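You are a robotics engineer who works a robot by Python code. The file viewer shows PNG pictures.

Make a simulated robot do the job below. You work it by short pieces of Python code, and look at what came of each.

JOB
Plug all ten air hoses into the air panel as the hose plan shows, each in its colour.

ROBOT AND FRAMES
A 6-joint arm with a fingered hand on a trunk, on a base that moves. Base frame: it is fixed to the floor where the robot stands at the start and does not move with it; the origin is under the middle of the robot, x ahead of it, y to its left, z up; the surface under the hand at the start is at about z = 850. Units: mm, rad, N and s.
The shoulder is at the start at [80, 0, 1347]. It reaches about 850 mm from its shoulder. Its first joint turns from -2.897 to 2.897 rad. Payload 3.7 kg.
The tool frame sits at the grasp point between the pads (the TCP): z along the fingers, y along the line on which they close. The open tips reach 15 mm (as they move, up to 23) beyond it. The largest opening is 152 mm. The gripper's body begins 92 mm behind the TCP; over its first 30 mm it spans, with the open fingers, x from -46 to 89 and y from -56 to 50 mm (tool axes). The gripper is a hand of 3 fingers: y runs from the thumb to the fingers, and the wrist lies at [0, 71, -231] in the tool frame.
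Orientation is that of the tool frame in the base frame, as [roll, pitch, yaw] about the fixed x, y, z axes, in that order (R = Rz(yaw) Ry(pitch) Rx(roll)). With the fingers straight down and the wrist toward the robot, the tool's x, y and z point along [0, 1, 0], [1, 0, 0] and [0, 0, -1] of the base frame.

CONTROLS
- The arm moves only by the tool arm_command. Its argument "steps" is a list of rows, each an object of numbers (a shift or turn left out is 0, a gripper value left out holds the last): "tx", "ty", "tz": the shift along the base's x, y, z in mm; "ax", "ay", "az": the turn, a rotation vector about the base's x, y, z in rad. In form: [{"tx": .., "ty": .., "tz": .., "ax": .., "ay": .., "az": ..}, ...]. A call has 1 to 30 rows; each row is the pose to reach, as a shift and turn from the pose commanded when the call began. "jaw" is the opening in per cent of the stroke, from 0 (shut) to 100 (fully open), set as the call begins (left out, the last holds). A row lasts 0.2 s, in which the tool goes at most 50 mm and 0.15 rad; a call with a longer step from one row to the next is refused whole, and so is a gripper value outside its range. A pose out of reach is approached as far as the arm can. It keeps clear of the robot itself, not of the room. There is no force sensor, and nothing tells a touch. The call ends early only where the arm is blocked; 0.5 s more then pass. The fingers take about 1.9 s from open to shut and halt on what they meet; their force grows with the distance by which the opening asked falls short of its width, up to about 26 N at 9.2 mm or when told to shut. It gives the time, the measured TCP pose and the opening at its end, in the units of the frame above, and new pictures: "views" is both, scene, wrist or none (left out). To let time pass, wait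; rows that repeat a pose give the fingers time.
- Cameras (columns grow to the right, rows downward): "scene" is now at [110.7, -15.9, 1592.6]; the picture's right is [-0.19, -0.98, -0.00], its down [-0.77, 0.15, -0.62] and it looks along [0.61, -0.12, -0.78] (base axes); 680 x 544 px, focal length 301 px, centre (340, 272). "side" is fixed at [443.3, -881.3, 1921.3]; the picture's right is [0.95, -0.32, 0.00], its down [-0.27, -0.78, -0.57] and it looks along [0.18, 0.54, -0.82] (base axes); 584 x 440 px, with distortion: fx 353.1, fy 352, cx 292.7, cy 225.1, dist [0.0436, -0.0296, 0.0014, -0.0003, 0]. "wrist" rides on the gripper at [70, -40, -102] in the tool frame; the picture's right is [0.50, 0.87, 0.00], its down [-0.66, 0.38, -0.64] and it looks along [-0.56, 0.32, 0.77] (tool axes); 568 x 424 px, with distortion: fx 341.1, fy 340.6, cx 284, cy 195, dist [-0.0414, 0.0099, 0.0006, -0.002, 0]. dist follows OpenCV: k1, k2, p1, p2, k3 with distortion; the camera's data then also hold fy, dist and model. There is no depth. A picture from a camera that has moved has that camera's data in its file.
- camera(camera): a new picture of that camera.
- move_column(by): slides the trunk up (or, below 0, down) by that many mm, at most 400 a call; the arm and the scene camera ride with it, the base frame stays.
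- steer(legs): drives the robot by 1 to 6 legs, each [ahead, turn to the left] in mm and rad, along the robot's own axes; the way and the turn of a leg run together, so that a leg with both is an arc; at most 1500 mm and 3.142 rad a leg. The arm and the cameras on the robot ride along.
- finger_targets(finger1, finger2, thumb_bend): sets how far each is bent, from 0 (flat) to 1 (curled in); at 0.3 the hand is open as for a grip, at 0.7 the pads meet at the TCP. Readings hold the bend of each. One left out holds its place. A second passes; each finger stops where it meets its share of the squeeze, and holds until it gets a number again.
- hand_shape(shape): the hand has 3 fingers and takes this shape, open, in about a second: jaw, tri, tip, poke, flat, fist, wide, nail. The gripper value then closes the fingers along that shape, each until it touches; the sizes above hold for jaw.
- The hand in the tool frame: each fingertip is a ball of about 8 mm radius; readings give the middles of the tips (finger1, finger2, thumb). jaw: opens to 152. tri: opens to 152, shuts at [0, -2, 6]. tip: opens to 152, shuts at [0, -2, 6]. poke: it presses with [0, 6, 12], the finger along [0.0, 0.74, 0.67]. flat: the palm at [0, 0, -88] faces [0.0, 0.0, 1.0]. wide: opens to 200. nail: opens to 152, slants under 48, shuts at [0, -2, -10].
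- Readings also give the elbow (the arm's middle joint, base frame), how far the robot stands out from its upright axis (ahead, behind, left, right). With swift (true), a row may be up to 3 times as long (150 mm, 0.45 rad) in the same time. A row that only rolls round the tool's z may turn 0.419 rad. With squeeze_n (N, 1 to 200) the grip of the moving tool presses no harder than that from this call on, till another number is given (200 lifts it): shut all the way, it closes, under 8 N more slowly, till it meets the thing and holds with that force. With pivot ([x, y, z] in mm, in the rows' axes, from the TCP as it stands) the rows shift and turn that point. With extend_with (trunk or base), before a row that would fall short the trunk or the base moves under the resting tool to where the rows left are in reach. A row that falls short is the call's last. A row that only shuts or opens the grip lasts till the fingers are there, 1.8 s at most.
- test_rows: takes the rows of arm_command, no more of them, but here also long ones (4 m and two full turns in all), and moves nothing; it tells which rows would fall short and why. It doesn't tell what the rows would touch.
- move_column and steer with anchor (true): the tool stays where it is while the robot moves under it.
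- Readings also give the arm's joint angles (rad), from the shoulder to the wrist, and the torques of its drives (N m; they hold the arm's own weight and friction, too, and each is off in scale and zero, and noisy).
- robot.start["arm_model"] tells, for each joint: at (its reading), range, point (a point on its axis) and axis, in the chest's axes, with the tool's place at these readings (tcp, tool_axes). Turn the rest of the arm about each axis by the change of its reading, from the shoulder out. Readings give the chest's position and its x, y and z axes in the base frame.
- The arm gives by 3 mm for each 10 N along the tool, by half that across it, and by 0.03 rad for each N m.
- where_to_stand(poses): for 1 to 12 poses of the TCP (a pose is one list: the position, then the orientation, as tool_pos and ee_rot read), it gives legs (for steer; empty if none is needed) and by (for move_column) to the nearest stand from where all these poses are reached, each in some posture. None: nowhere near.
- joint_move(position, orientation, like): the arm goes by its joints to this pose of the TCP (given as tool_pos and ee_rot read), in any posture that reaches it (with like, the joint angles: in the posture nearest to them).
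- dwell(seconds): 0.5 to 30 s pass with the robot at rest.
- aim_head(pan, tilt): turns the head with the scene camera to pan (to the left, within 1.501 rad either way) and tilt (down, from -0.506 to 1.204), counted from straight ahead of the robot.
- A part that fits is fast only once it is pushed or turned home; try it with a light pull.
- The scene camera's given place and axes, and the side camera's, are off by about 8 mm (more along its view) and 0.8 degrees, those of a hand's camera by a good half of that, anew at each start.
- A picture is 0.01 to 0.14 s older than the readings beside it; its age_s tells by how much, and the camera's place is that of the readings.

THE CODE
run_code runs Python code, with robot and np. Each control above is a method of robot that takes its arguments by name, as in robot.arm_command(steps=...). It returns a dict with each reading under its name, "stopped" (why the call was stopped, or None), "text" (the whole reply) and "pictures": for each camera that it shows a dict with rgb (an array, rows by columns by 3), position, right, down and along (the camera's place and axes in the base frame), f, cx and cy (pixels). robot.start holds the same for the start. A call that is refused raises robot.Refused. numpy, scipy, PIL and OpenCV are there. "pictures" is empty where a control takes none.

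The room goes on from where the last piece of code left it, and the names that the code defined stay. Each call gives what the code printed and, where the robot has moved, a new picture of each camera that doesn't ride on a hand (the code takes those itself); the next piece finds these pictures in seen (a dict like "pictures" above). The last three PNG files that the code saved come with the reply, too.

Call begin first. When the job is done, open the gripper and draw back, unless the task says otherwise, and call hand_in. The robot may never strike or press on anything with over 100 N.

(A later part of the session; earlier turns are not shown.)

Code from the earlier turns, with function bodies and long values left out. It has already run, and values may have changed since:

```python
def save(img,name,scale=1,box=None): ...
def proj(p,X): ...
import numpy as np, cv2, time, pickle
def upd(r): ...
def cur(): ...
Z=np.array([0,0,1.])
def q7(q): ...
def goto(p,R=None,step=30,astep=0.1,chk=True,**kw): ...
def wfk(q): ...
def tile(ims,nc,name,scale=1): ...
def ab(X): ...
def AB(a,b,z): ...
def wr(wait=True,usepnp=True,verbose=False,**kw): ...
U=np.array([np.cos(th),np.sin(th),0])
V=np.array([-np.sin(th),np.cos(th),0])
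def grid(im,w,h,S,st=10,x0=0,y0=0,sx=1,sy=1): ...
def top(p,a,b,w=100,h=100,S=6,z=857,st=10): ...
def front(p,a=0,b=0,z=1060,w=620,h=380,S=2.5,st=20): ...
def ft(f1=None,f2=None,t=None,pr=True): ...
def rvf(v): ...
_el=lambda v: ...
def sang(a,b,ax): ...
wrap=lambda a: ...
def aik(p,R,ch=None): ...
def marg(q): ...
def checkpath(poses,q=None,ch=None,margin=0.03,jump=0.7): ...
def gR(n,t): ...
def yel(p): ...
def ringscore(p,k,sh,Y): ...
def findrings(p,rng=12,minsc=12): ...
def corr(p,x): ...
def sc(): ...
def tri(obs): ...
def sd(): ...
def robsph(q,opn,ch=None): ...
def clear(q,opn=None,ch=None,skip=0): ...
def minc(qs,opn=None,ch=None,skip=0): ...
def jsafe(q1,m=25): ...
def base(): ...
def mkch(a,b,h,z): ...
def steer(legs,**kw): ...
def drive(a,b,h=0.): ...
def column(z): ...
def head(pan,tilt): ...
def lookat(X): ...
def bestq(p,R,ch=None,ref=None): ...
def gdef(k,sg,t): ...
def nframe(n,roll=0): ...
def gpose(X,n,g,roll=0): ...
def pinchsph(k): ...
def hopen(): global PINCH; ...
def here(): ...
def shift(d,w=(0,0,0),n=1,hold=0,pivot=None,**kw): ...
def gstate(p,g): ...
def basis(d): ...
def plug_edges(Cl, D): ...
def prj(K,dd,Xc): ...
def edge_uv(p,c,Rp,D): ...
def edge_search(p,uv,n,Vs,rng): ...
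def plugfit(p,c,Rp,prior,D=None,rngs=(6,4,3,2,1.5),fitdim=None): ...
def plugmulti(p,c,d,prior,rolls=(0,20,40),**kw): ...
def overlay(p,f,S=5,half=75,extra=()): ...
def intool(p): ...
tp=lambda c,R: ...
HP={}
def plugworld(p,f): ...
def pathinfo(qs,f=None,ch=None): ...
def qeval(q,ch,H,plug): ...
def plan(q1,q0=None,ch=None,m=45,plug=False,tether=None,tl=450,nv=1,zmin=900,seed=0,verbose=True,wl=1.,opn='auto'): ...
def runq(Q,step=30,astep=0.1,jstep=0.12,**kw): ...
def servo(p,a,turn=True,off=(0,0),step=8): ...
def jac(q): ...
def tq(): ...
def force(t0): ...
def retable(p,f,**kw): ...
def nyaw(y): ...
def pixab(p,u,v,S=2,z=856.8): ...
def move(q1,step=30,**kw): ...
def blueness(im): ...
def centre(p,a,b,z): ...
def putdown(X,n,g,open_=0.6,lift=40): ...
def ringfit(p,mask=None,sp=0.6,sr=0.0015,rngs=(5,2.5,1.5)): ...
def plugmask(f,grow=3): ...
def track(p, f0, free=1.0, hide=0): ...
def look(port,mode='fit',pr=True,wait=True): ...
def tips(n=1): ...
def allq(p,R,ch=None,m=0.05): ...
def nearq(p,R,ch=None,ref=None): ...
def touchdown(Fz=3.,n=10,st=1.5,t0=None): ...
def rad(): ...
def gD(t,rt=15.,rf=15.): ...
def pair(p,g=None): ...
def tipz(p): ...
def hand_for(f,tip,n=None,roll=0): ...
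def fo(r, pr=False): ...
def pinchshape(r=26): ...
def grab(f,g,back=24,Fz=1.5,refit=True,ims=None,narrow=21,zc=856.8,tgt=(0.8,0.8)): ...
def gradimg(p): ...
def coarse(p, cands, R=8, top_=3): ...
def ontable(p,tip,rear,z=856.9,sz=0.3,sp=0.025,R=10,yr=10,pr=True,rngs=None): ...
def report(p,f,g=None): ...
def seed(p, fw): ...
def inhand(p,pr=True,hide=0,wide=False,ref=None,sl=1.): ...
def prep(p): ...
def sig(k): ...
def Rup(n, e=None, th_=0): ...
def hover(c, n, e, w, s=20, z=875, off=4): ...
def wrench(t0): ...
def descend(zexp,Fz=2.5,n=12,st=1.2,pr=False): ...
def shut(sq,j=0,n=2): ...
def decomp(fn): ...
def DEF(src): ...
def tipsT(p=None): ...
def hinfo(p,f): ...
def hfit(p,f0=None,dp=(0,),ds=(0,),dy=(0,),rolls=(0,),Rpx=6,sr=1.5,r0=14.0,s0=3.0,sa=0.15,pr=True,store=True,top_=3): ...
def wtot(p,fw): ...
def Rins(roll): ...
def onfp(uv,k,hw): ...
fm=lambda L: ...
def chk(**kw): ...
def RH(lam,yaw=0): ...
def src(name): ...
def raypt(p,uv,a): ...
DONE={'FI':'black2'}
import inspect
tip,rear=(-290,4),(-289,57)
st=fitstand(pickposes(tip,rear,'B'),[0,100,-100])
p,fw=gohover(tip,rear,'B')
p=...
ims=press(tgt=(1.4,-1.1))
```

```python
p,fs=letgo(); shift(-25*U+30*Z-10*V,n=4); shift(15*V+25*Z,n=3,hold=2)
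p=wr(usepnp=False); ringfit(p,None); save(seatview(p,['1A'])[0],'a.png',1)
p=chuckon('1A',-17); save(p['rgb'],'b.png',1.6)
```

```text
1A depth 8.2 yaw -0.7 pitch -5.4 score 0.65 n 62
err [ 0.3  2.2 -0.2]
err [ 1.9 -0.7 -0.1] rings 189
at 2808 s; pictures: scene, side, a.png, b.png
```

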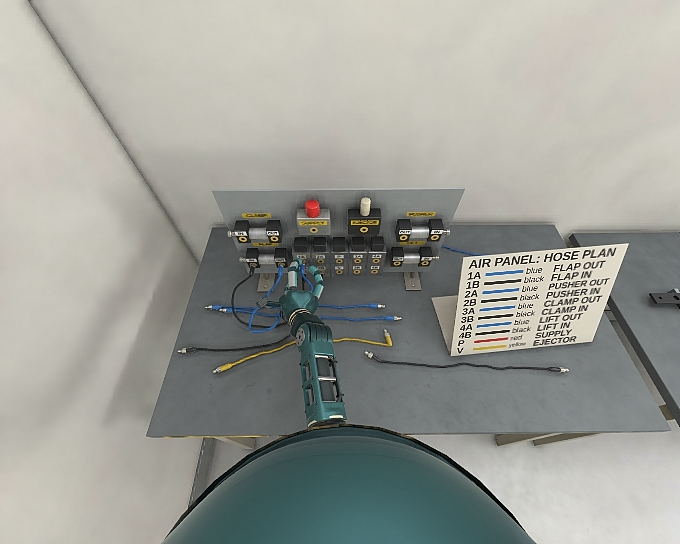

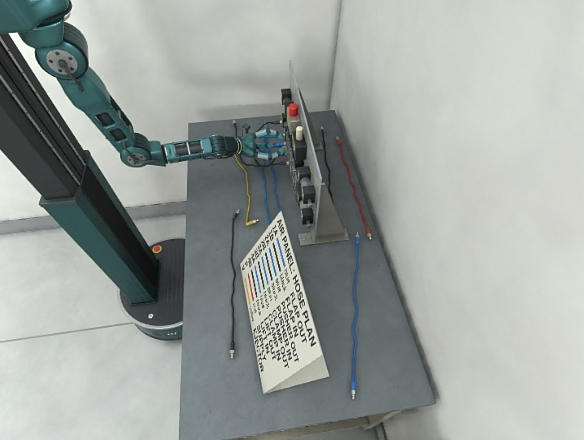

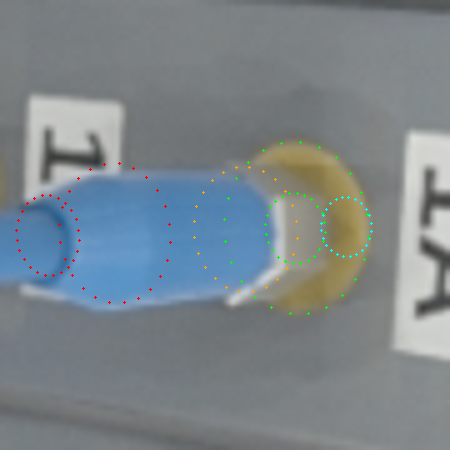

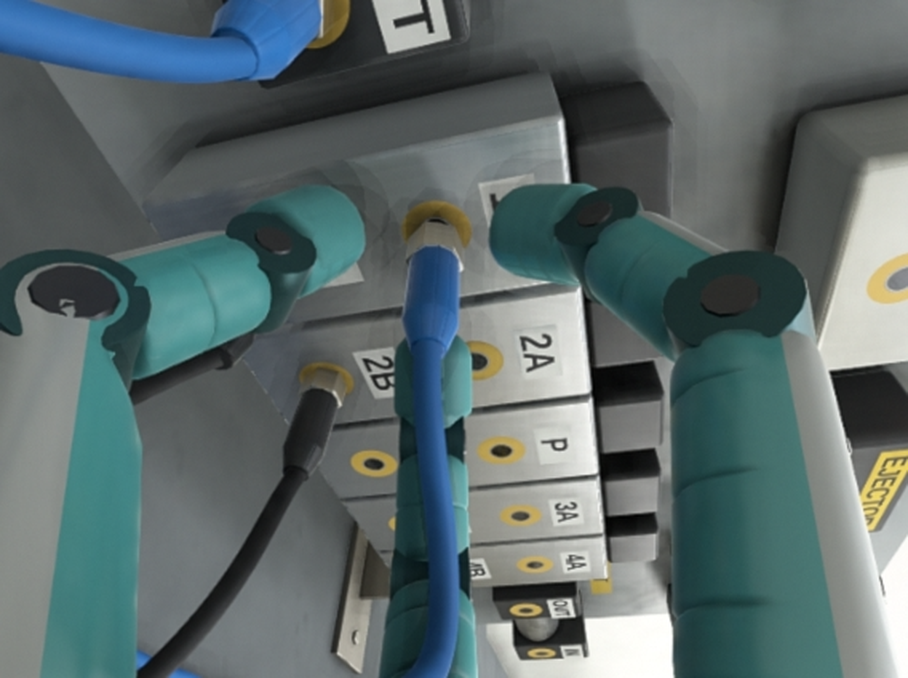

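```python
p,ims,click,held=chuckpush('1A'); print(click,held); im=seatview(p,['1A'],S=4,half=41)[0]
DEF('''
def chuckoff(up=70):
    R=HP['Rc']; shift(-6*U); shift(-R@GAP*40,n=4); shift(-15*U+up*Z,n=7,hold=1)
def zoomside(name='z.png'):
    s_=sd(); u=proj(s_,cur()[0][None])[0].astype(int); save(s_['rgb'],name,6,(u[0]-90,u[1]-60,u[0]+50,u[1]+70))
''')
if held: DONE['1A']='blue3'; chuckoff(); p=wr(usepnp=False); save(p['rgb'],'b.png',1.4); zoomside()
save(im,'a.png',1)
```

```text
opening 4.0 [[10.0, 5.6, 7.1], [-10.4, 5.5, 6.5], [-0.1, -11.5, 7.0]]
opening 3.3 [[10.0, 5.6, 7.1], [-10.5, 7.0, 6.8], [-0.4, -11.0, 6.0]]
tcp [-28.5  -0.1  -0.1] F [-0.2  0.1  0.1] r [11.5 12.6  9.5] z [7. 7. 7.]
tcp [-28.4  -0.   -0.1] F [ 2.7  0.5 -0.3] r [11.5 12.6  9.5] z [7. 7. 7.]
tcp [-28.1  -0.1  -0.1] F [ 6.1  0.6 -0.4] r [11.5 12.6  9.5] z [7. 7. 7.]
tcp [-28.    0.1  -0.1] F [10.2  0.6 -1. ] r [11.5 12.6  9.5] z [7. 7. 7.]
tcp [-27.5   0.1  -0.2] F [13.6  0.7 -1.5] r [11.5 12.6  9.5] z [7. 7. 7.]
tcp [-27.1  -0.1  -0. ] F [15.6 -0.8 -1. ] r [11.5 12.6  9.5] z [7. 7. 7.]
tcp [-23.1   0.2   0. ] F [12.5 -0.3 -0.3] r [11.5 12.6  9.5] z [7. 7. 7.]
  click
tcp [-22.9   0.1  -0.1] F [15.7 -1.1 -0.6] r [11.5 12.6  9.5] z [7. 7. 7.]
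tcp [-22.7   0.3  -0.1] F [19.6 -1.  -0.1] r [11.5 12.6  9.5] z [7. 7. 7.]
tcp [-23.2   0.3  -0. ] F [ 4.1 -1.1  1.3] r [11.5 12.6  9.5] z [7. 7. 7.]
tcp [-23.4   0.4   0.1] F [ 1.7 -0.   2.6] r [11.5 12.6  9.5] z [7. 7. 7.]
tcp [-23.4   0.3   0.3] F [-0.7 -1.6  3.6] r [11.5 12.6  9.5] z [7. 7. 7.]
tcp [-23.7   0.4   0.4] F [-4.  -0.1  3.6] r [11.5 12.6  9.5] z [7. 7. 7.]
tcp [-23.8   0.2   0.5] F [-6.3 -1.2  3.7] r [11.5 12.6  9.5] z [7. 7. 7.]
1A depth 13.1 yaw 0.7 pitch -3.0 score 0.53 n 72
held in pull: True
6 True
at 2835 s; pictures: scene, side, b.png, z.png, a.png
```

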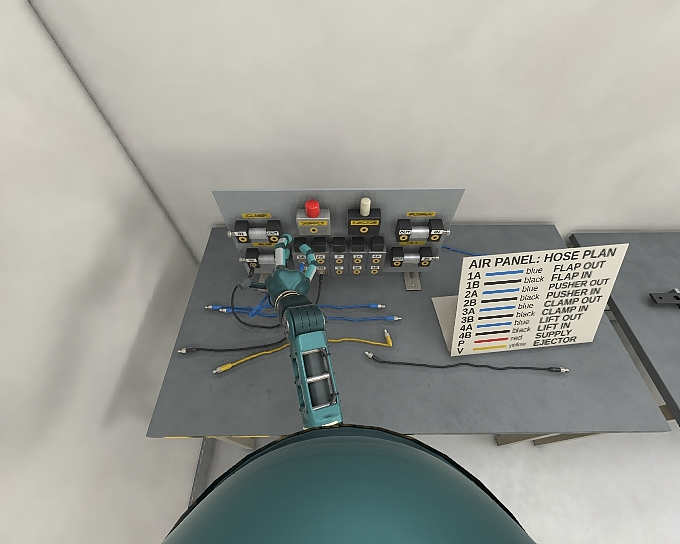

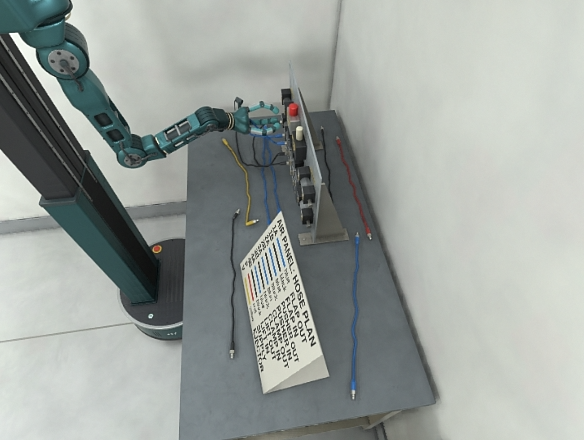

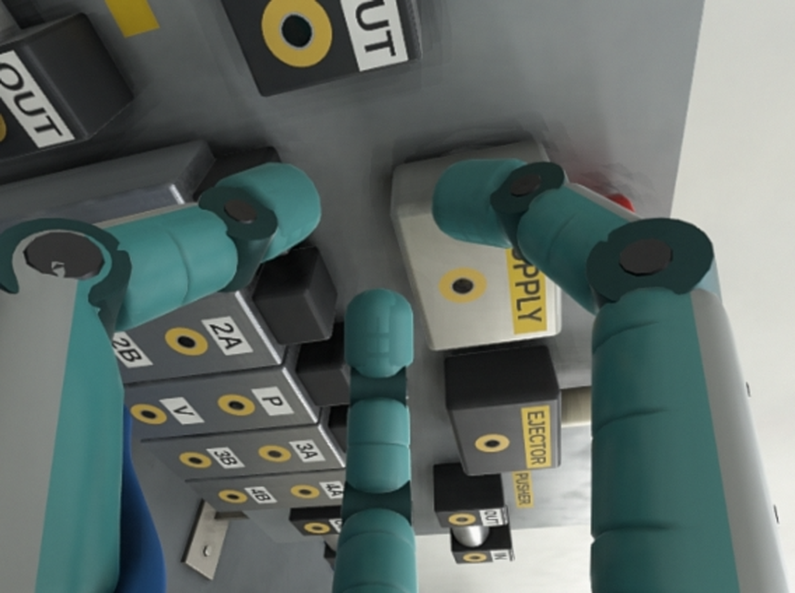

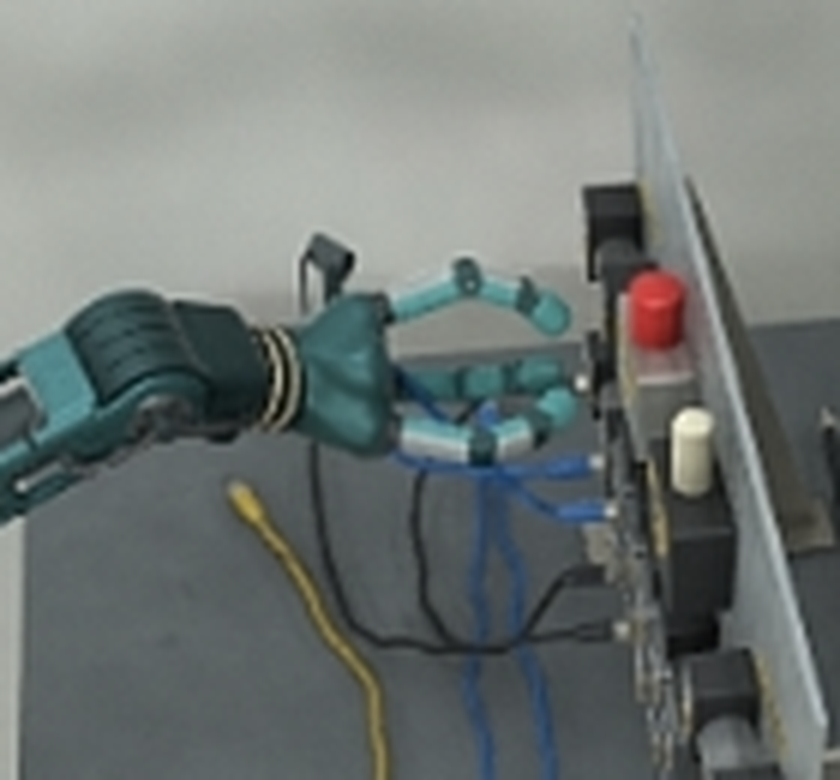

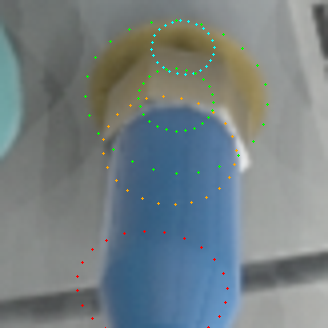

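```python
shift(-35*U,n=4); ft(t=0.05); upd(robot.dwell(seconds=0.5))
X,R=cur(); R2=RH(55,0)
ok,qs=via([(X+10*Z,R2)],go=False); print(ok,[round(qm(q),2) for q in qs],minc(qs,60))
if ok: via([(X+10*Z,R2)],step=8,astep=0.05)
upd(robot.dwell(seconds=1)); p=wr(usepnp=False); save(p['rgb'],'b.png',1.4); zoomside()
```

```text
{'thumb_bend': 0.05} bend [0.6, 0.61, 0.34] tips [[22.5, 13.4, 7.0], [-22.1, 13.7, 5.3], [-0.5, -97.8, -3.5]] open 99.1
via: unreachable at 11 of 12 [-0.33  0.29  2.06 -0.05 -2.05  0.32]
False [np.float64(0.29), np.float64(0.32), np.float64(0.35), np.float64(0.38), np.float64(0.42), np.float64(0.41), np.float64(0.31), np.float64(0.21), np.float64(0.12), np.float64(0.04), np.float64(-0.04)] (np.float64(54.12216325857742), 'panel')
at 2839 s; pictures: scene, side, b.png, z.png
```

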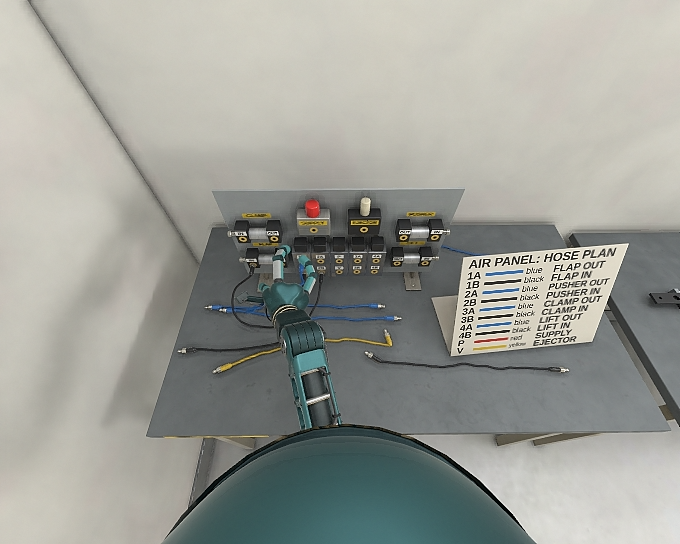

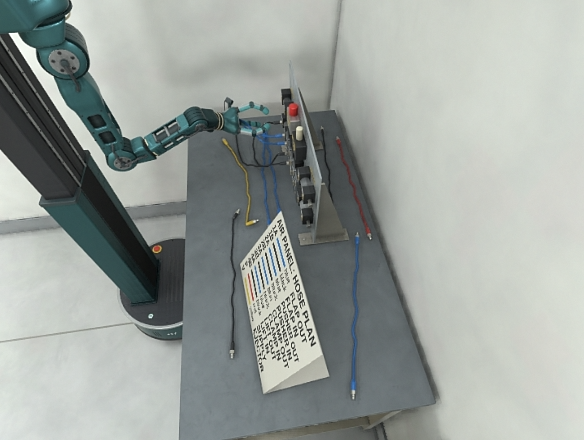

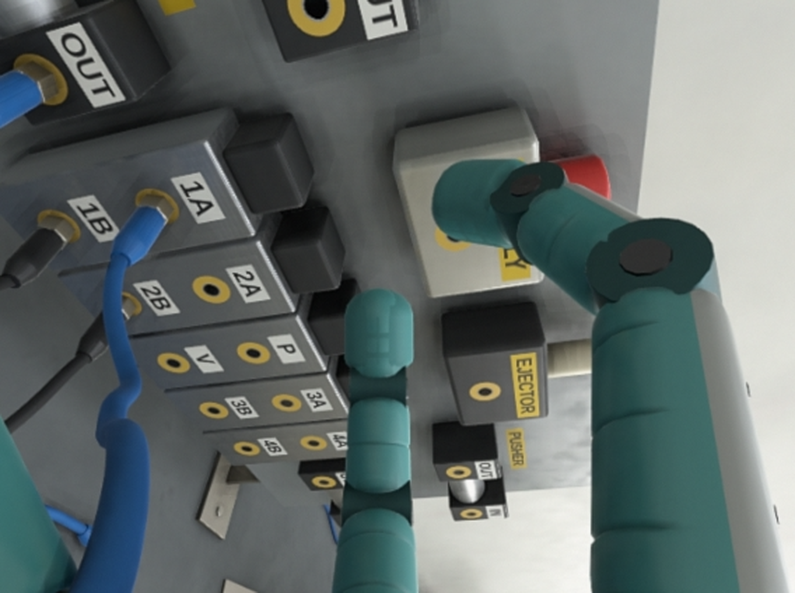

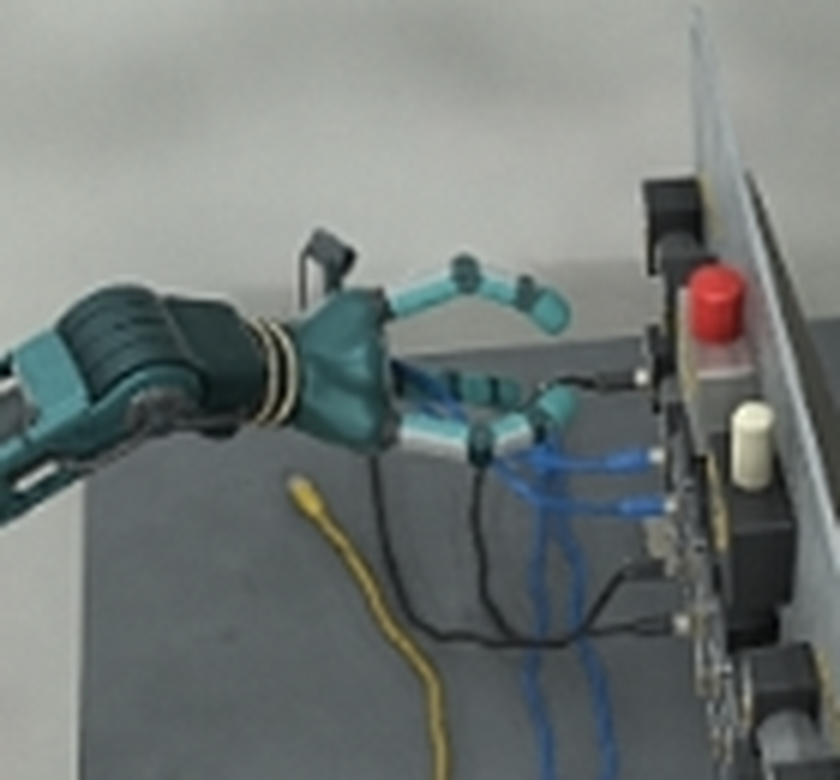

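```python
X2=AB(-85,98,1075)
for l in (52,55,58,62):
    ok,qs=via([(X2,RH(l,0))],go=False,pr=False)
    if ok and min(qm(q) for q in qs)>0.03: break
print(l,ok); via([(X2,RH(l,0))],step=8,astep=0.05)
upd(robot.dwell(seconds=1)); p=wr(usepnp=False); save(p['rgb'],'b.png',1.4); zoomside()
```

```text
55 True
at 2845 s; pictures: scene, side, b.png, z.png
```

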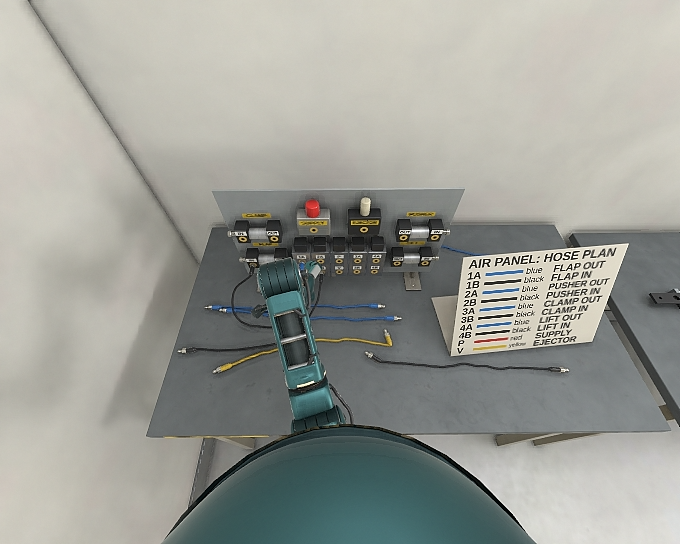

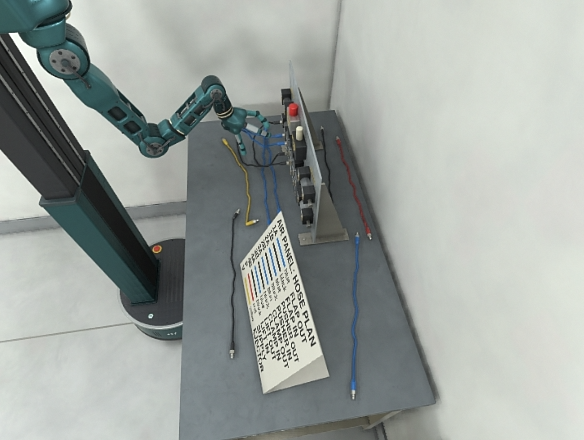

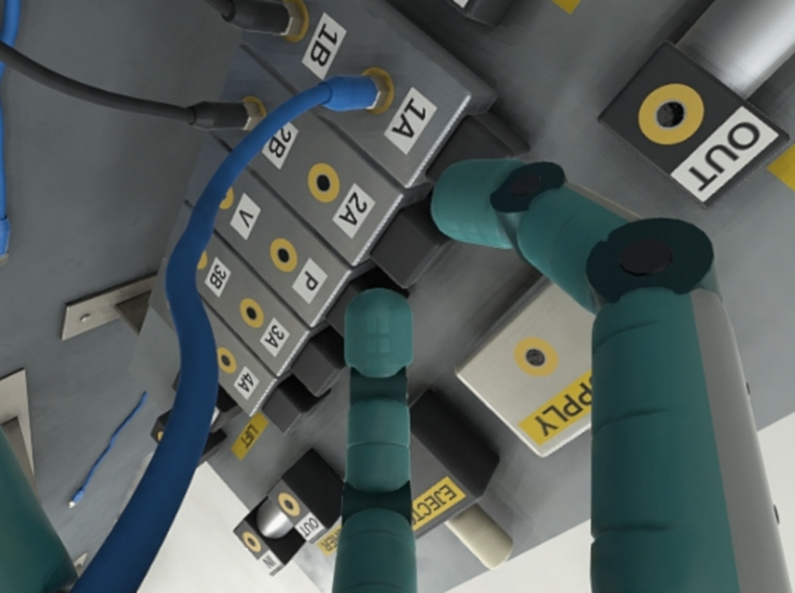

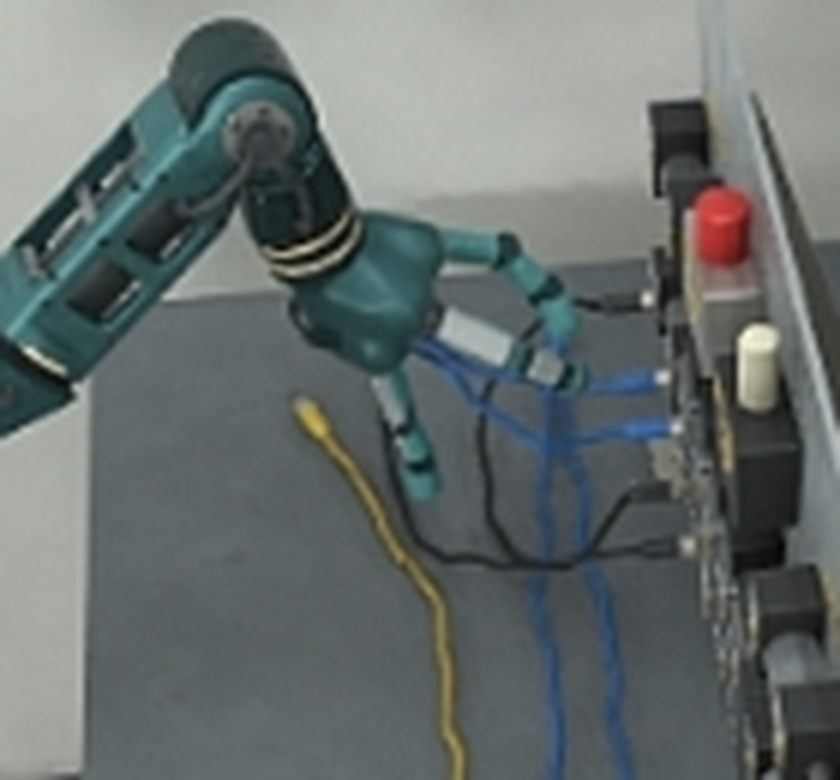

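```python
c_=sc(); save(c_['rgb'],'a.png',7,(215,235,345,365))
X,R=cur(); print('cam',ab(X+R@np.array([70,-40,-102.])).round(0),'thumb root',ab(X+R@np.array([0,-37,-88.])).round(0),'palm',ab(X+R@np.array([0,0,-88.])).round(0))
p=wr(usepnp=False); s_=sd()
for uvw,uvs in (((130,540),(440,360)),):
    pass
print(proj(s_,np.array([X+R@np.array(v) for v in ([70,-40,-102.],[0,-37,-88.],[0,0,-88.],[35,-20,-118.])])).round(1), proj(s_,X[None]).round(1))
```

```text
cam [-192.  168. 1101.] thumb root [-179.   98. 1096.] palm [-157.   98. 1126.]
[[232.  116.5]
 [237.1 130. ]
 [242.1 122.5]
 [231.2 116.9]] [[263.5 132.1]]
at 2846 s; pictures: scene, side, a.png
```

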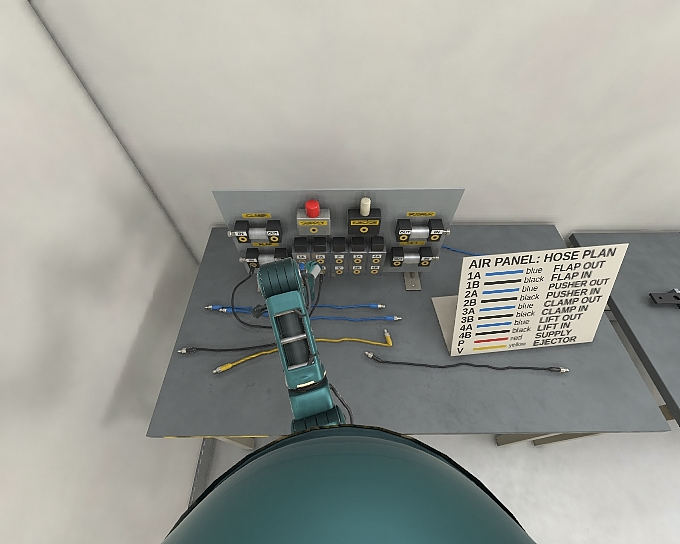

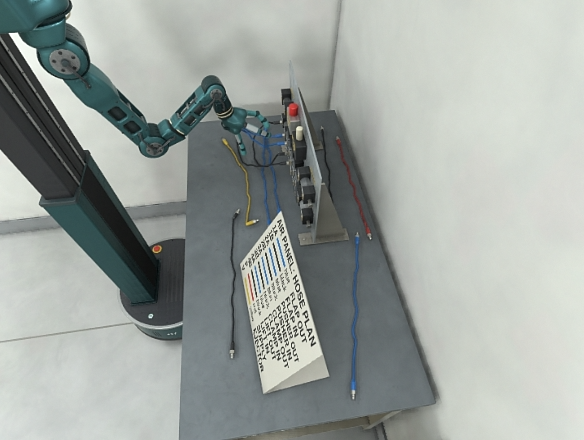

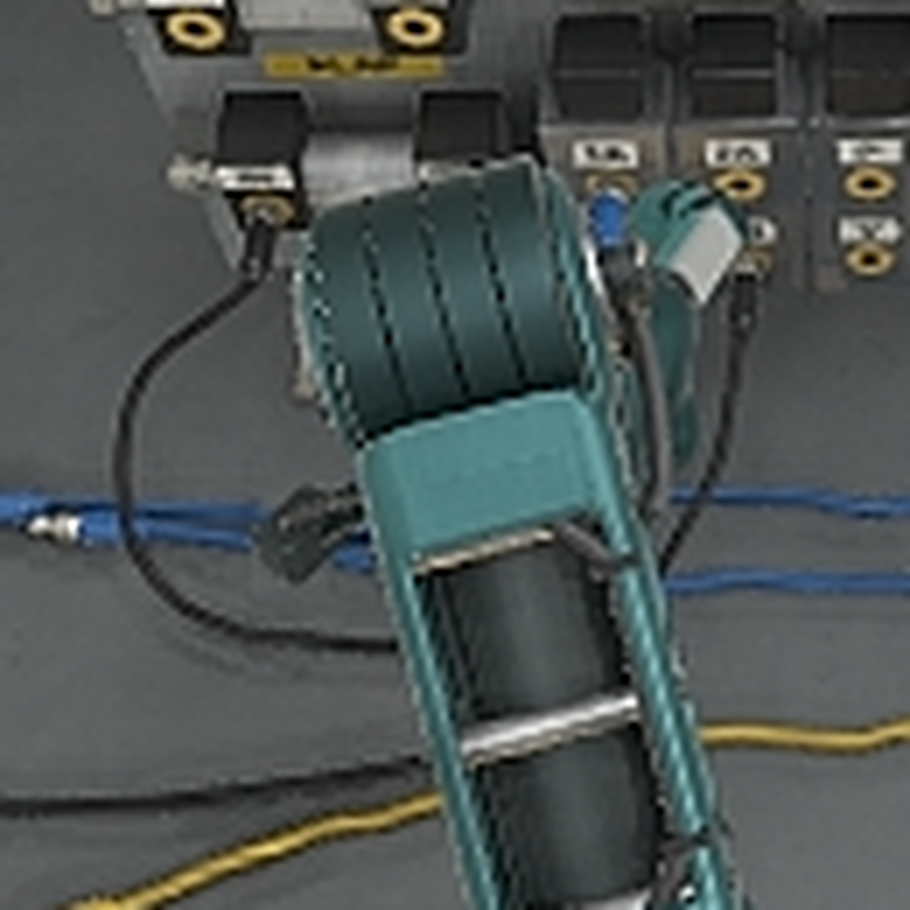

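```python
shift(12*U+25*V-35*Z,n=5,hold=3); upd(robot.dwell(seconds=1.5)); p=wr(usepnp=False); save(p['rgb'],'b.png',1.4); zoomside()
```

```text
at 2849 s; pictures: scene, side, b.png, z.png
```

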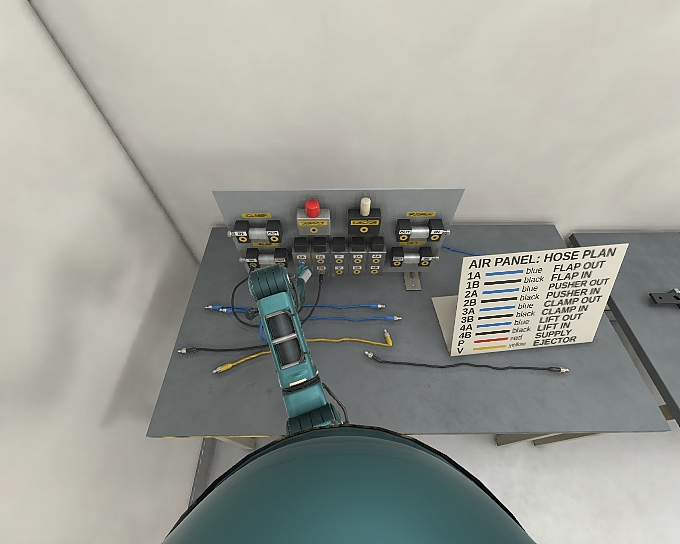

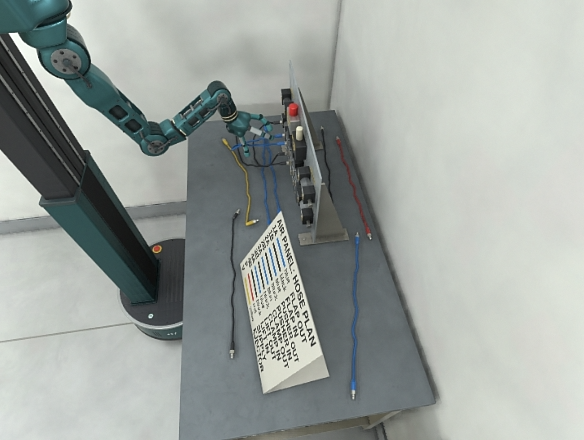

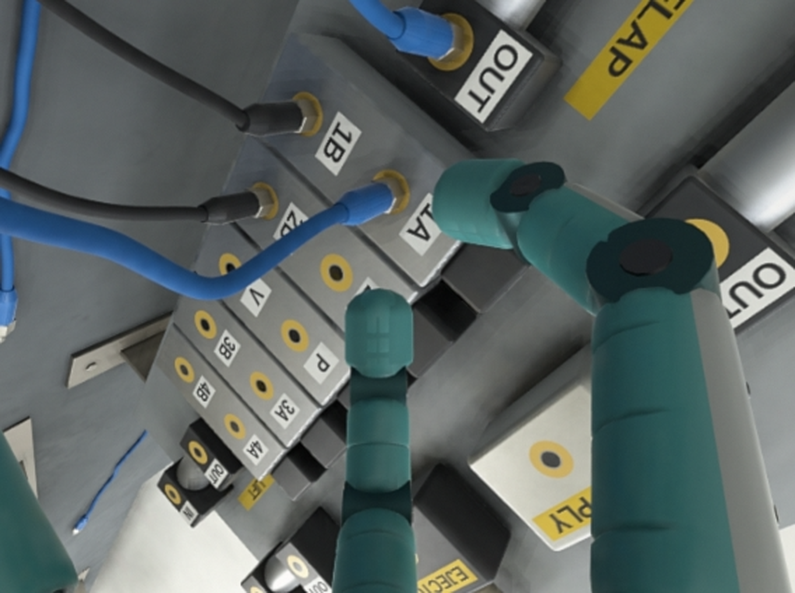

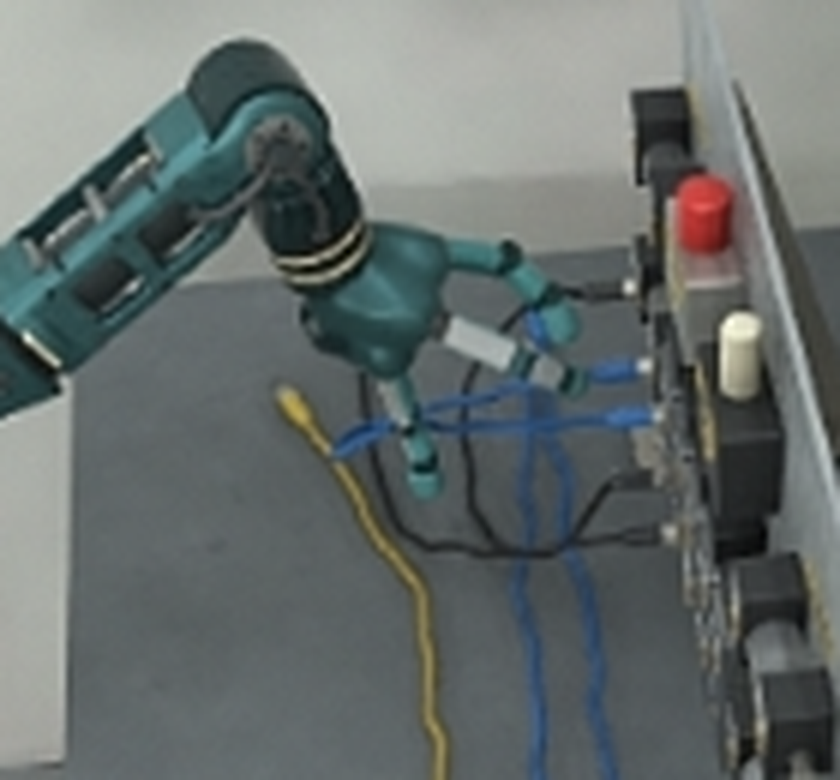

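```python
shift(-70*V+25*Z-10*U,n=7,hold=1); p=wr(usepnp=False); ringfit(p,None); tile(seatview(p,['1A','FO']) if 0 else seatview(p,['1A']),1,'a.png',0.8)
shift(-60*V-20*U,n=5); toa(-700,False); shape('nail',24); park(b=-380,a=-400); survey()
```

```text
plan ok True min clr 142 len 444 zmax 1059
at 2864 s; pictures: scene, side, a.png, s.png
```

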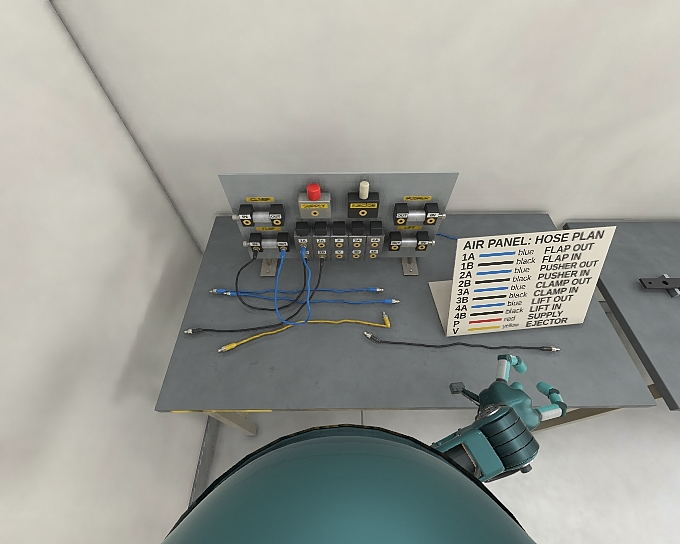

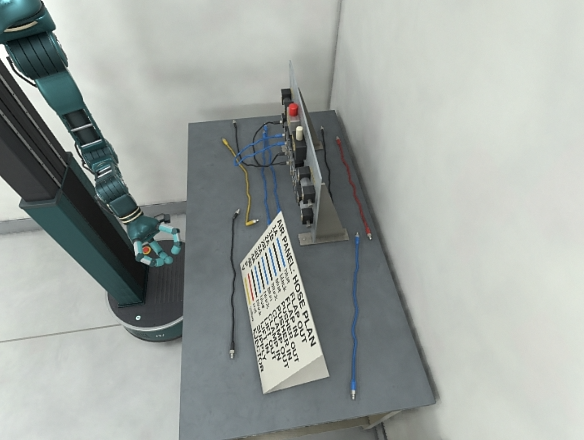

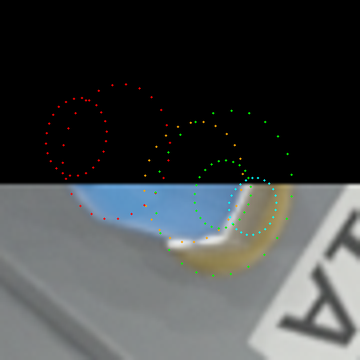

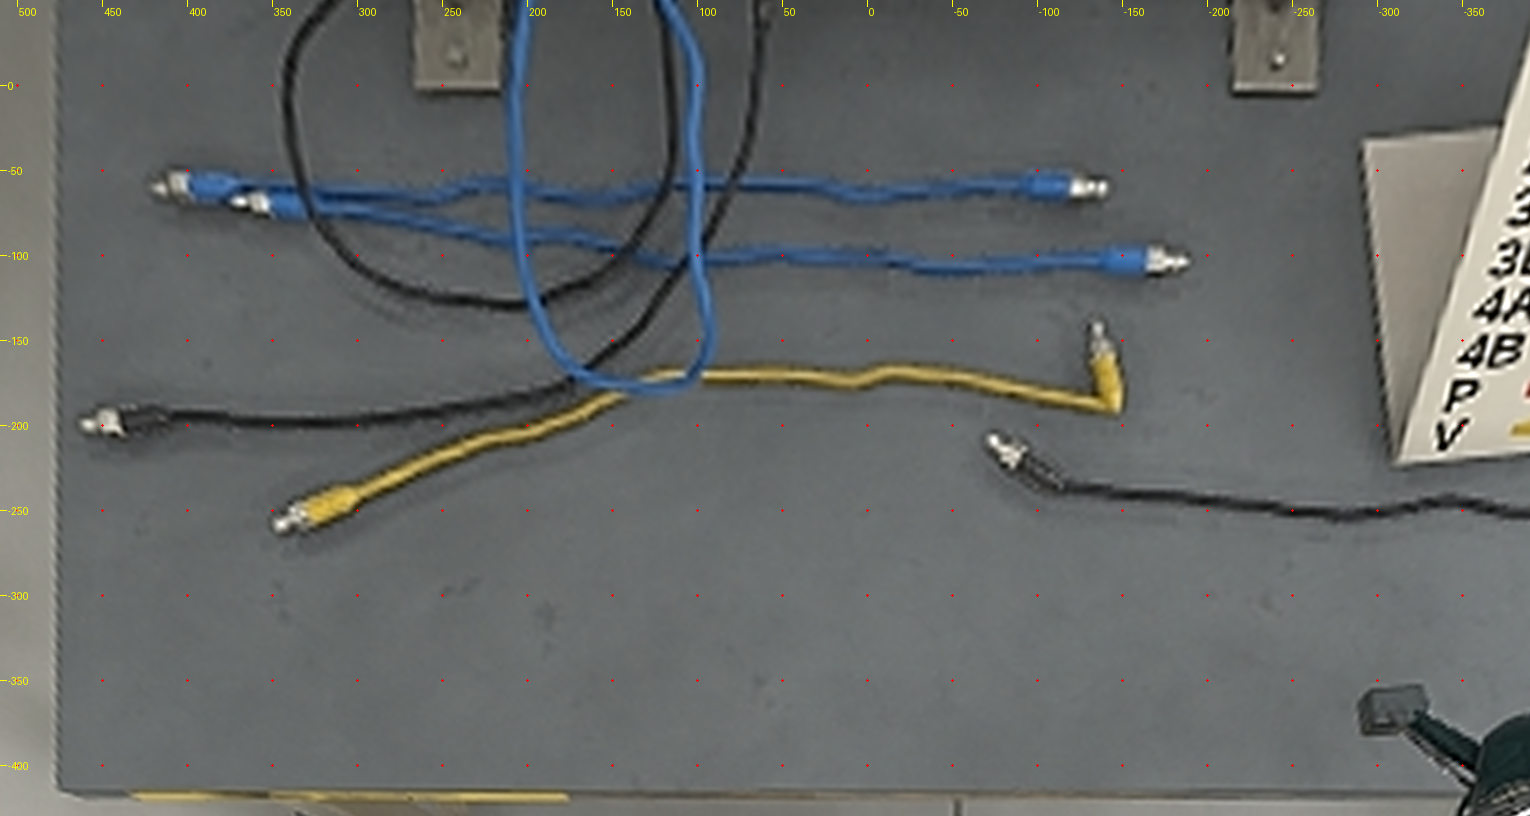

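```python
toa(-640,False)
p=hosehover(-173,-58,-97,to=(-200,-20)); print(HP['hk'])
save(top(p,-180,-70,200,200,4,z=854,st=20),'a.png',1)
```

```text
plan ok True min clr 40 len 395 zmax 1054 
(1, -1)
at 2870 s; pictures: scene, side, a.png
```

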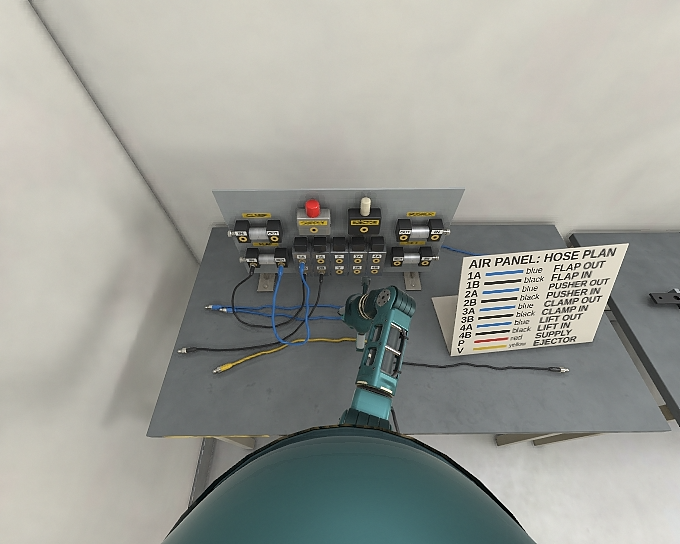

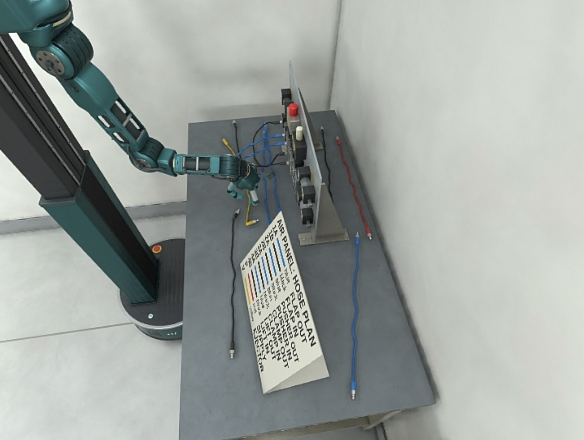

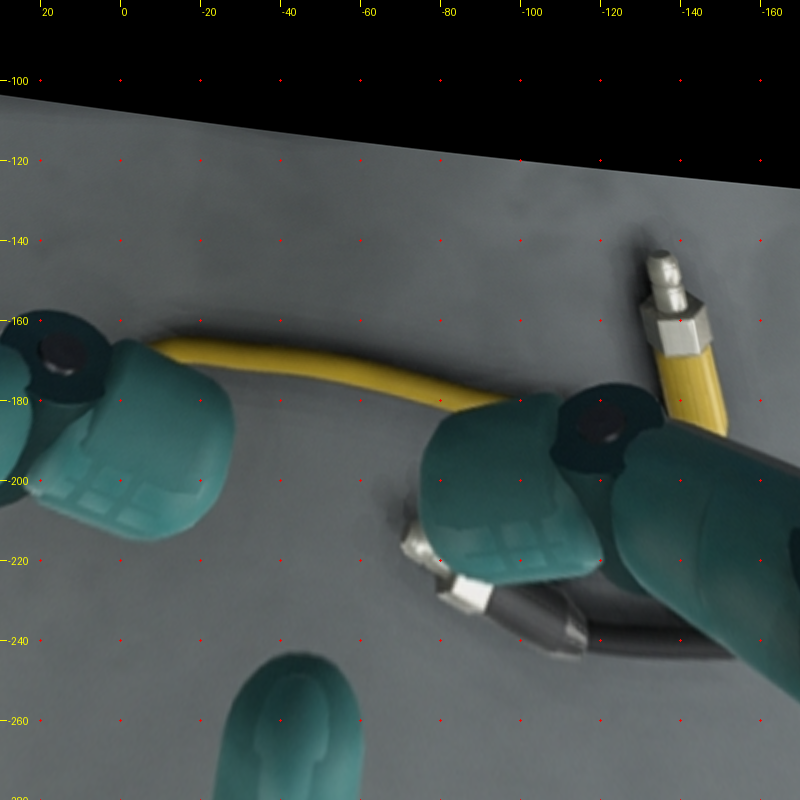

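```python
DEF('''
def unfold(away,pre,up=80):
    d=nyaw(np.radians(away)); shut(10,n=3)
    via([(cur()[0]+up*Z+pre,cur()[1])],step=10); upd(robot.dwell(seconds=2.5)); print('opening',ST['r']['opening']); im=wr(usepnp=False)['rgb']
    shift(45*d-(up-55)*Z,n=6); shift(25*d-28*Z,n=5); shift(15*d-27*Z,n=4,hold=1); return im
''')
hosegrab(-172,-52,-100,zt=848.5)
im=unfold(90,-75*V+5*U); hosedrop(up=40); p=wr(usepnp=False); tile([im,p['rgb']],2,'a.png',1.2); save(top(p,-180,-120,200,200,4,z=857,st=20),'b.png',1)
```

```text
touch at cmd z 846.1 [ 0.8  0.1 -4.5]
opening 2.8 [[9.7, 5.5, -8.3], [-10.1, 6.0, -8.6], [0.6, -10.3, -7.8]]
opening 3.7
opening 2.9 [[9.1, 4.9, -9.3], [-10.1, 6.3, -9.3], [-0.2, -11.8, -8.7]]
opening 2.8
at 2894 s; pictures: scene, side, a.png, b.png
```

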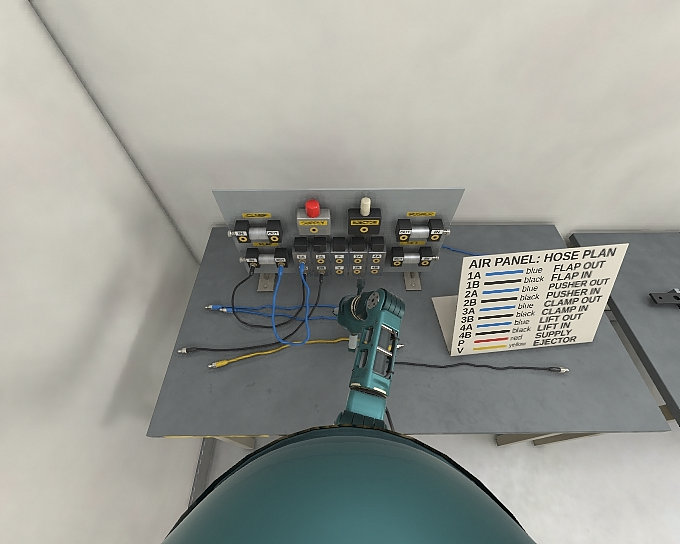

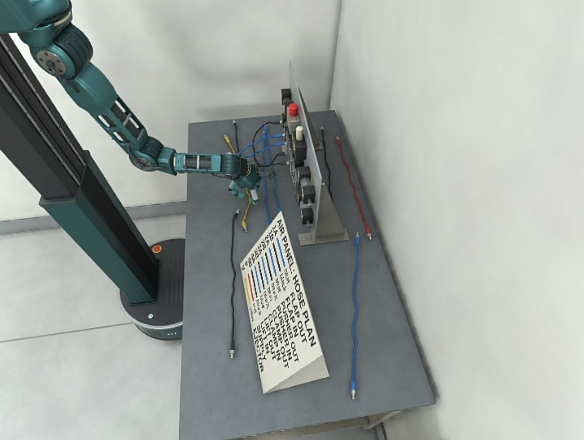

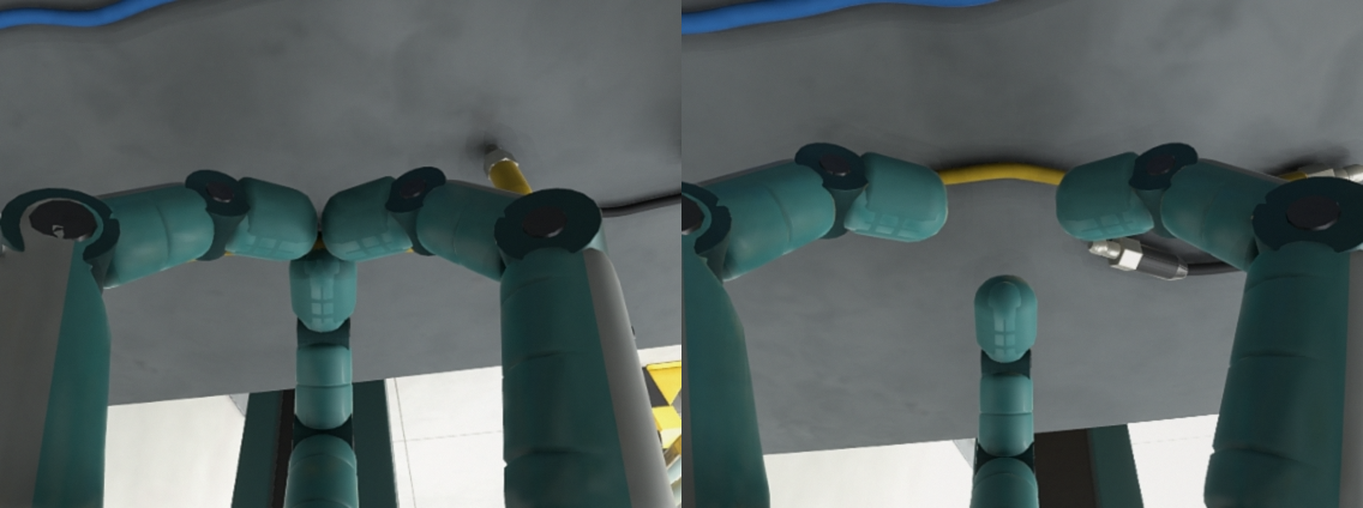

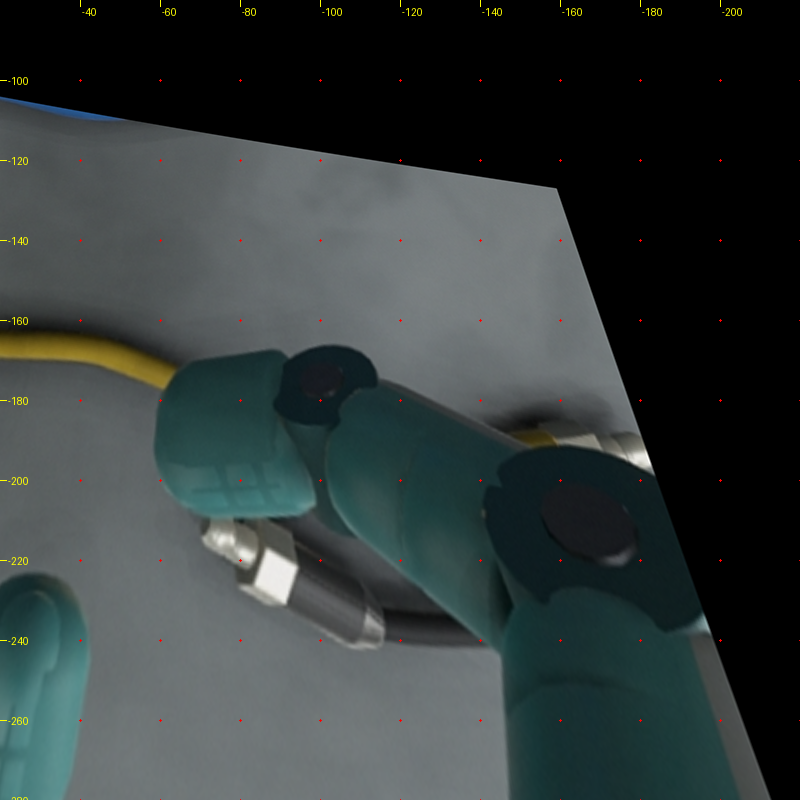

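```python
tip,rear=(-193,-183),(-196,-130); pickopts(tip,rear,[0,-100,-200,-300])
```

```text
A plug yaw -87 single finger at yaw -177 here 0.35 stand [-639.    0. 1466.] margin 0.35
B plug yaw -87 single finger at yaw 3 here -1.00 stand [-675 -200 1470] margin 0.16
at 2894 s; pictures: none, as the robot has not moved
```

```python
shift((0,0,40),n=3); setstand(-675,-200,1470); print(base())
p,fw=gohover(tip,rear,'B'); save(fw['ov'],'a.png',0.7)
assert fw['score']>0.55
p,f=pickto(fw,s=26.5); save(p['rgb'],'b.png',1.2)
```

```text
sidestep: arm too near (np.float64(-8.700596408513555), 'card')
Traceback (most recent call last):
  File "code390", line 1, in <module>
    shift((0,0,40),n=3); setstand(-675,-200,1470); print(base())
                         ~~~~~~~~^^^^^^^^^^^^^^^^
Halt
at 2895 s; pictures: scene, side
```

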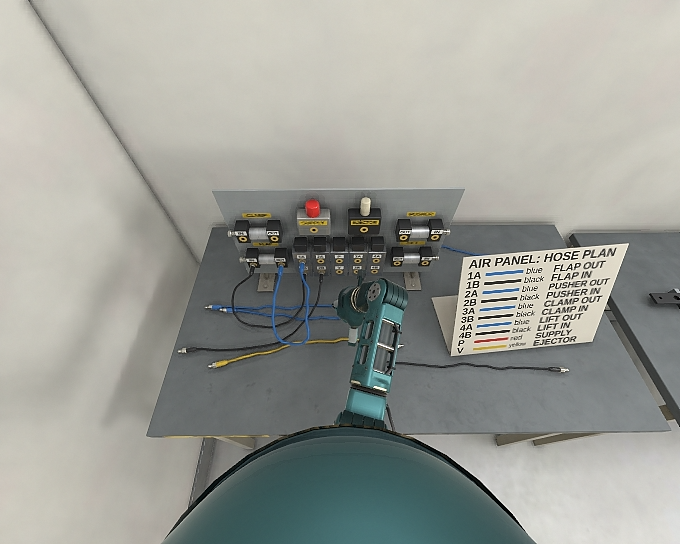

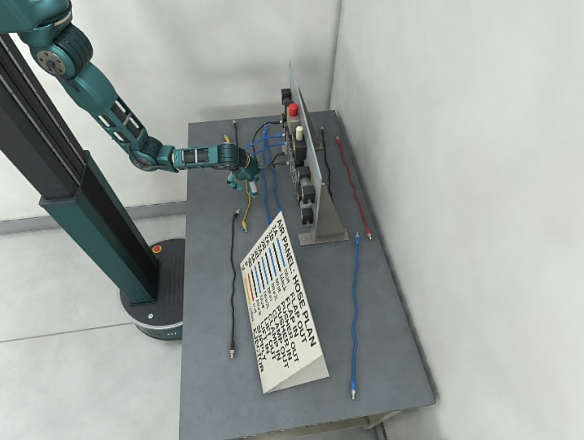

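```python
QT=np.array([0,-0.2,1.75,0,-1.75,0.0]); print(ab(wfk(QT)[0])-np.array([*base()[:2],0]),selfclr(QT),min(clear(QT,24).values()))
DEF('''
def gostand(a,b,z,m=None):
    if abs(b-base()[1])>10:
        if base()[3]<1455: column(1468)
        if base()[0]>-700: toa(-720,False)
        q=QT.copy(); q[5]=np.clip(curq()[5],-1.5,1.5); move(q,zmin=min(930,cur()[0][2]-5))
    setstand(a,b,z)
''')
gostand(-675,-200,1470); print(base())
p,fw=gohover(tip,rear,'B'); save(fw['ov'],'a.png',0.7)
assert fw['score']>0.55
p,f=pickto(fw,s=26.5); save(p['rgb'],'b.png',1.2)
```

```text
[355.48   -2.768 847.72 ] 51.46965186955855 -25.745623469204475
plan ok True min clr 10 len 275 zmax 942 
sidestep: arm too near (np.float64(-16.17029517375738), 'table')
Traceback (most recent call last):
  File "code391", line 10, in <module>
    gostand(-675,-200,1470); print(base())
    ~~~~~~~^^^^^^^^^^^^^^^^
Halt
at 2905 s; pictures: scene, side
```

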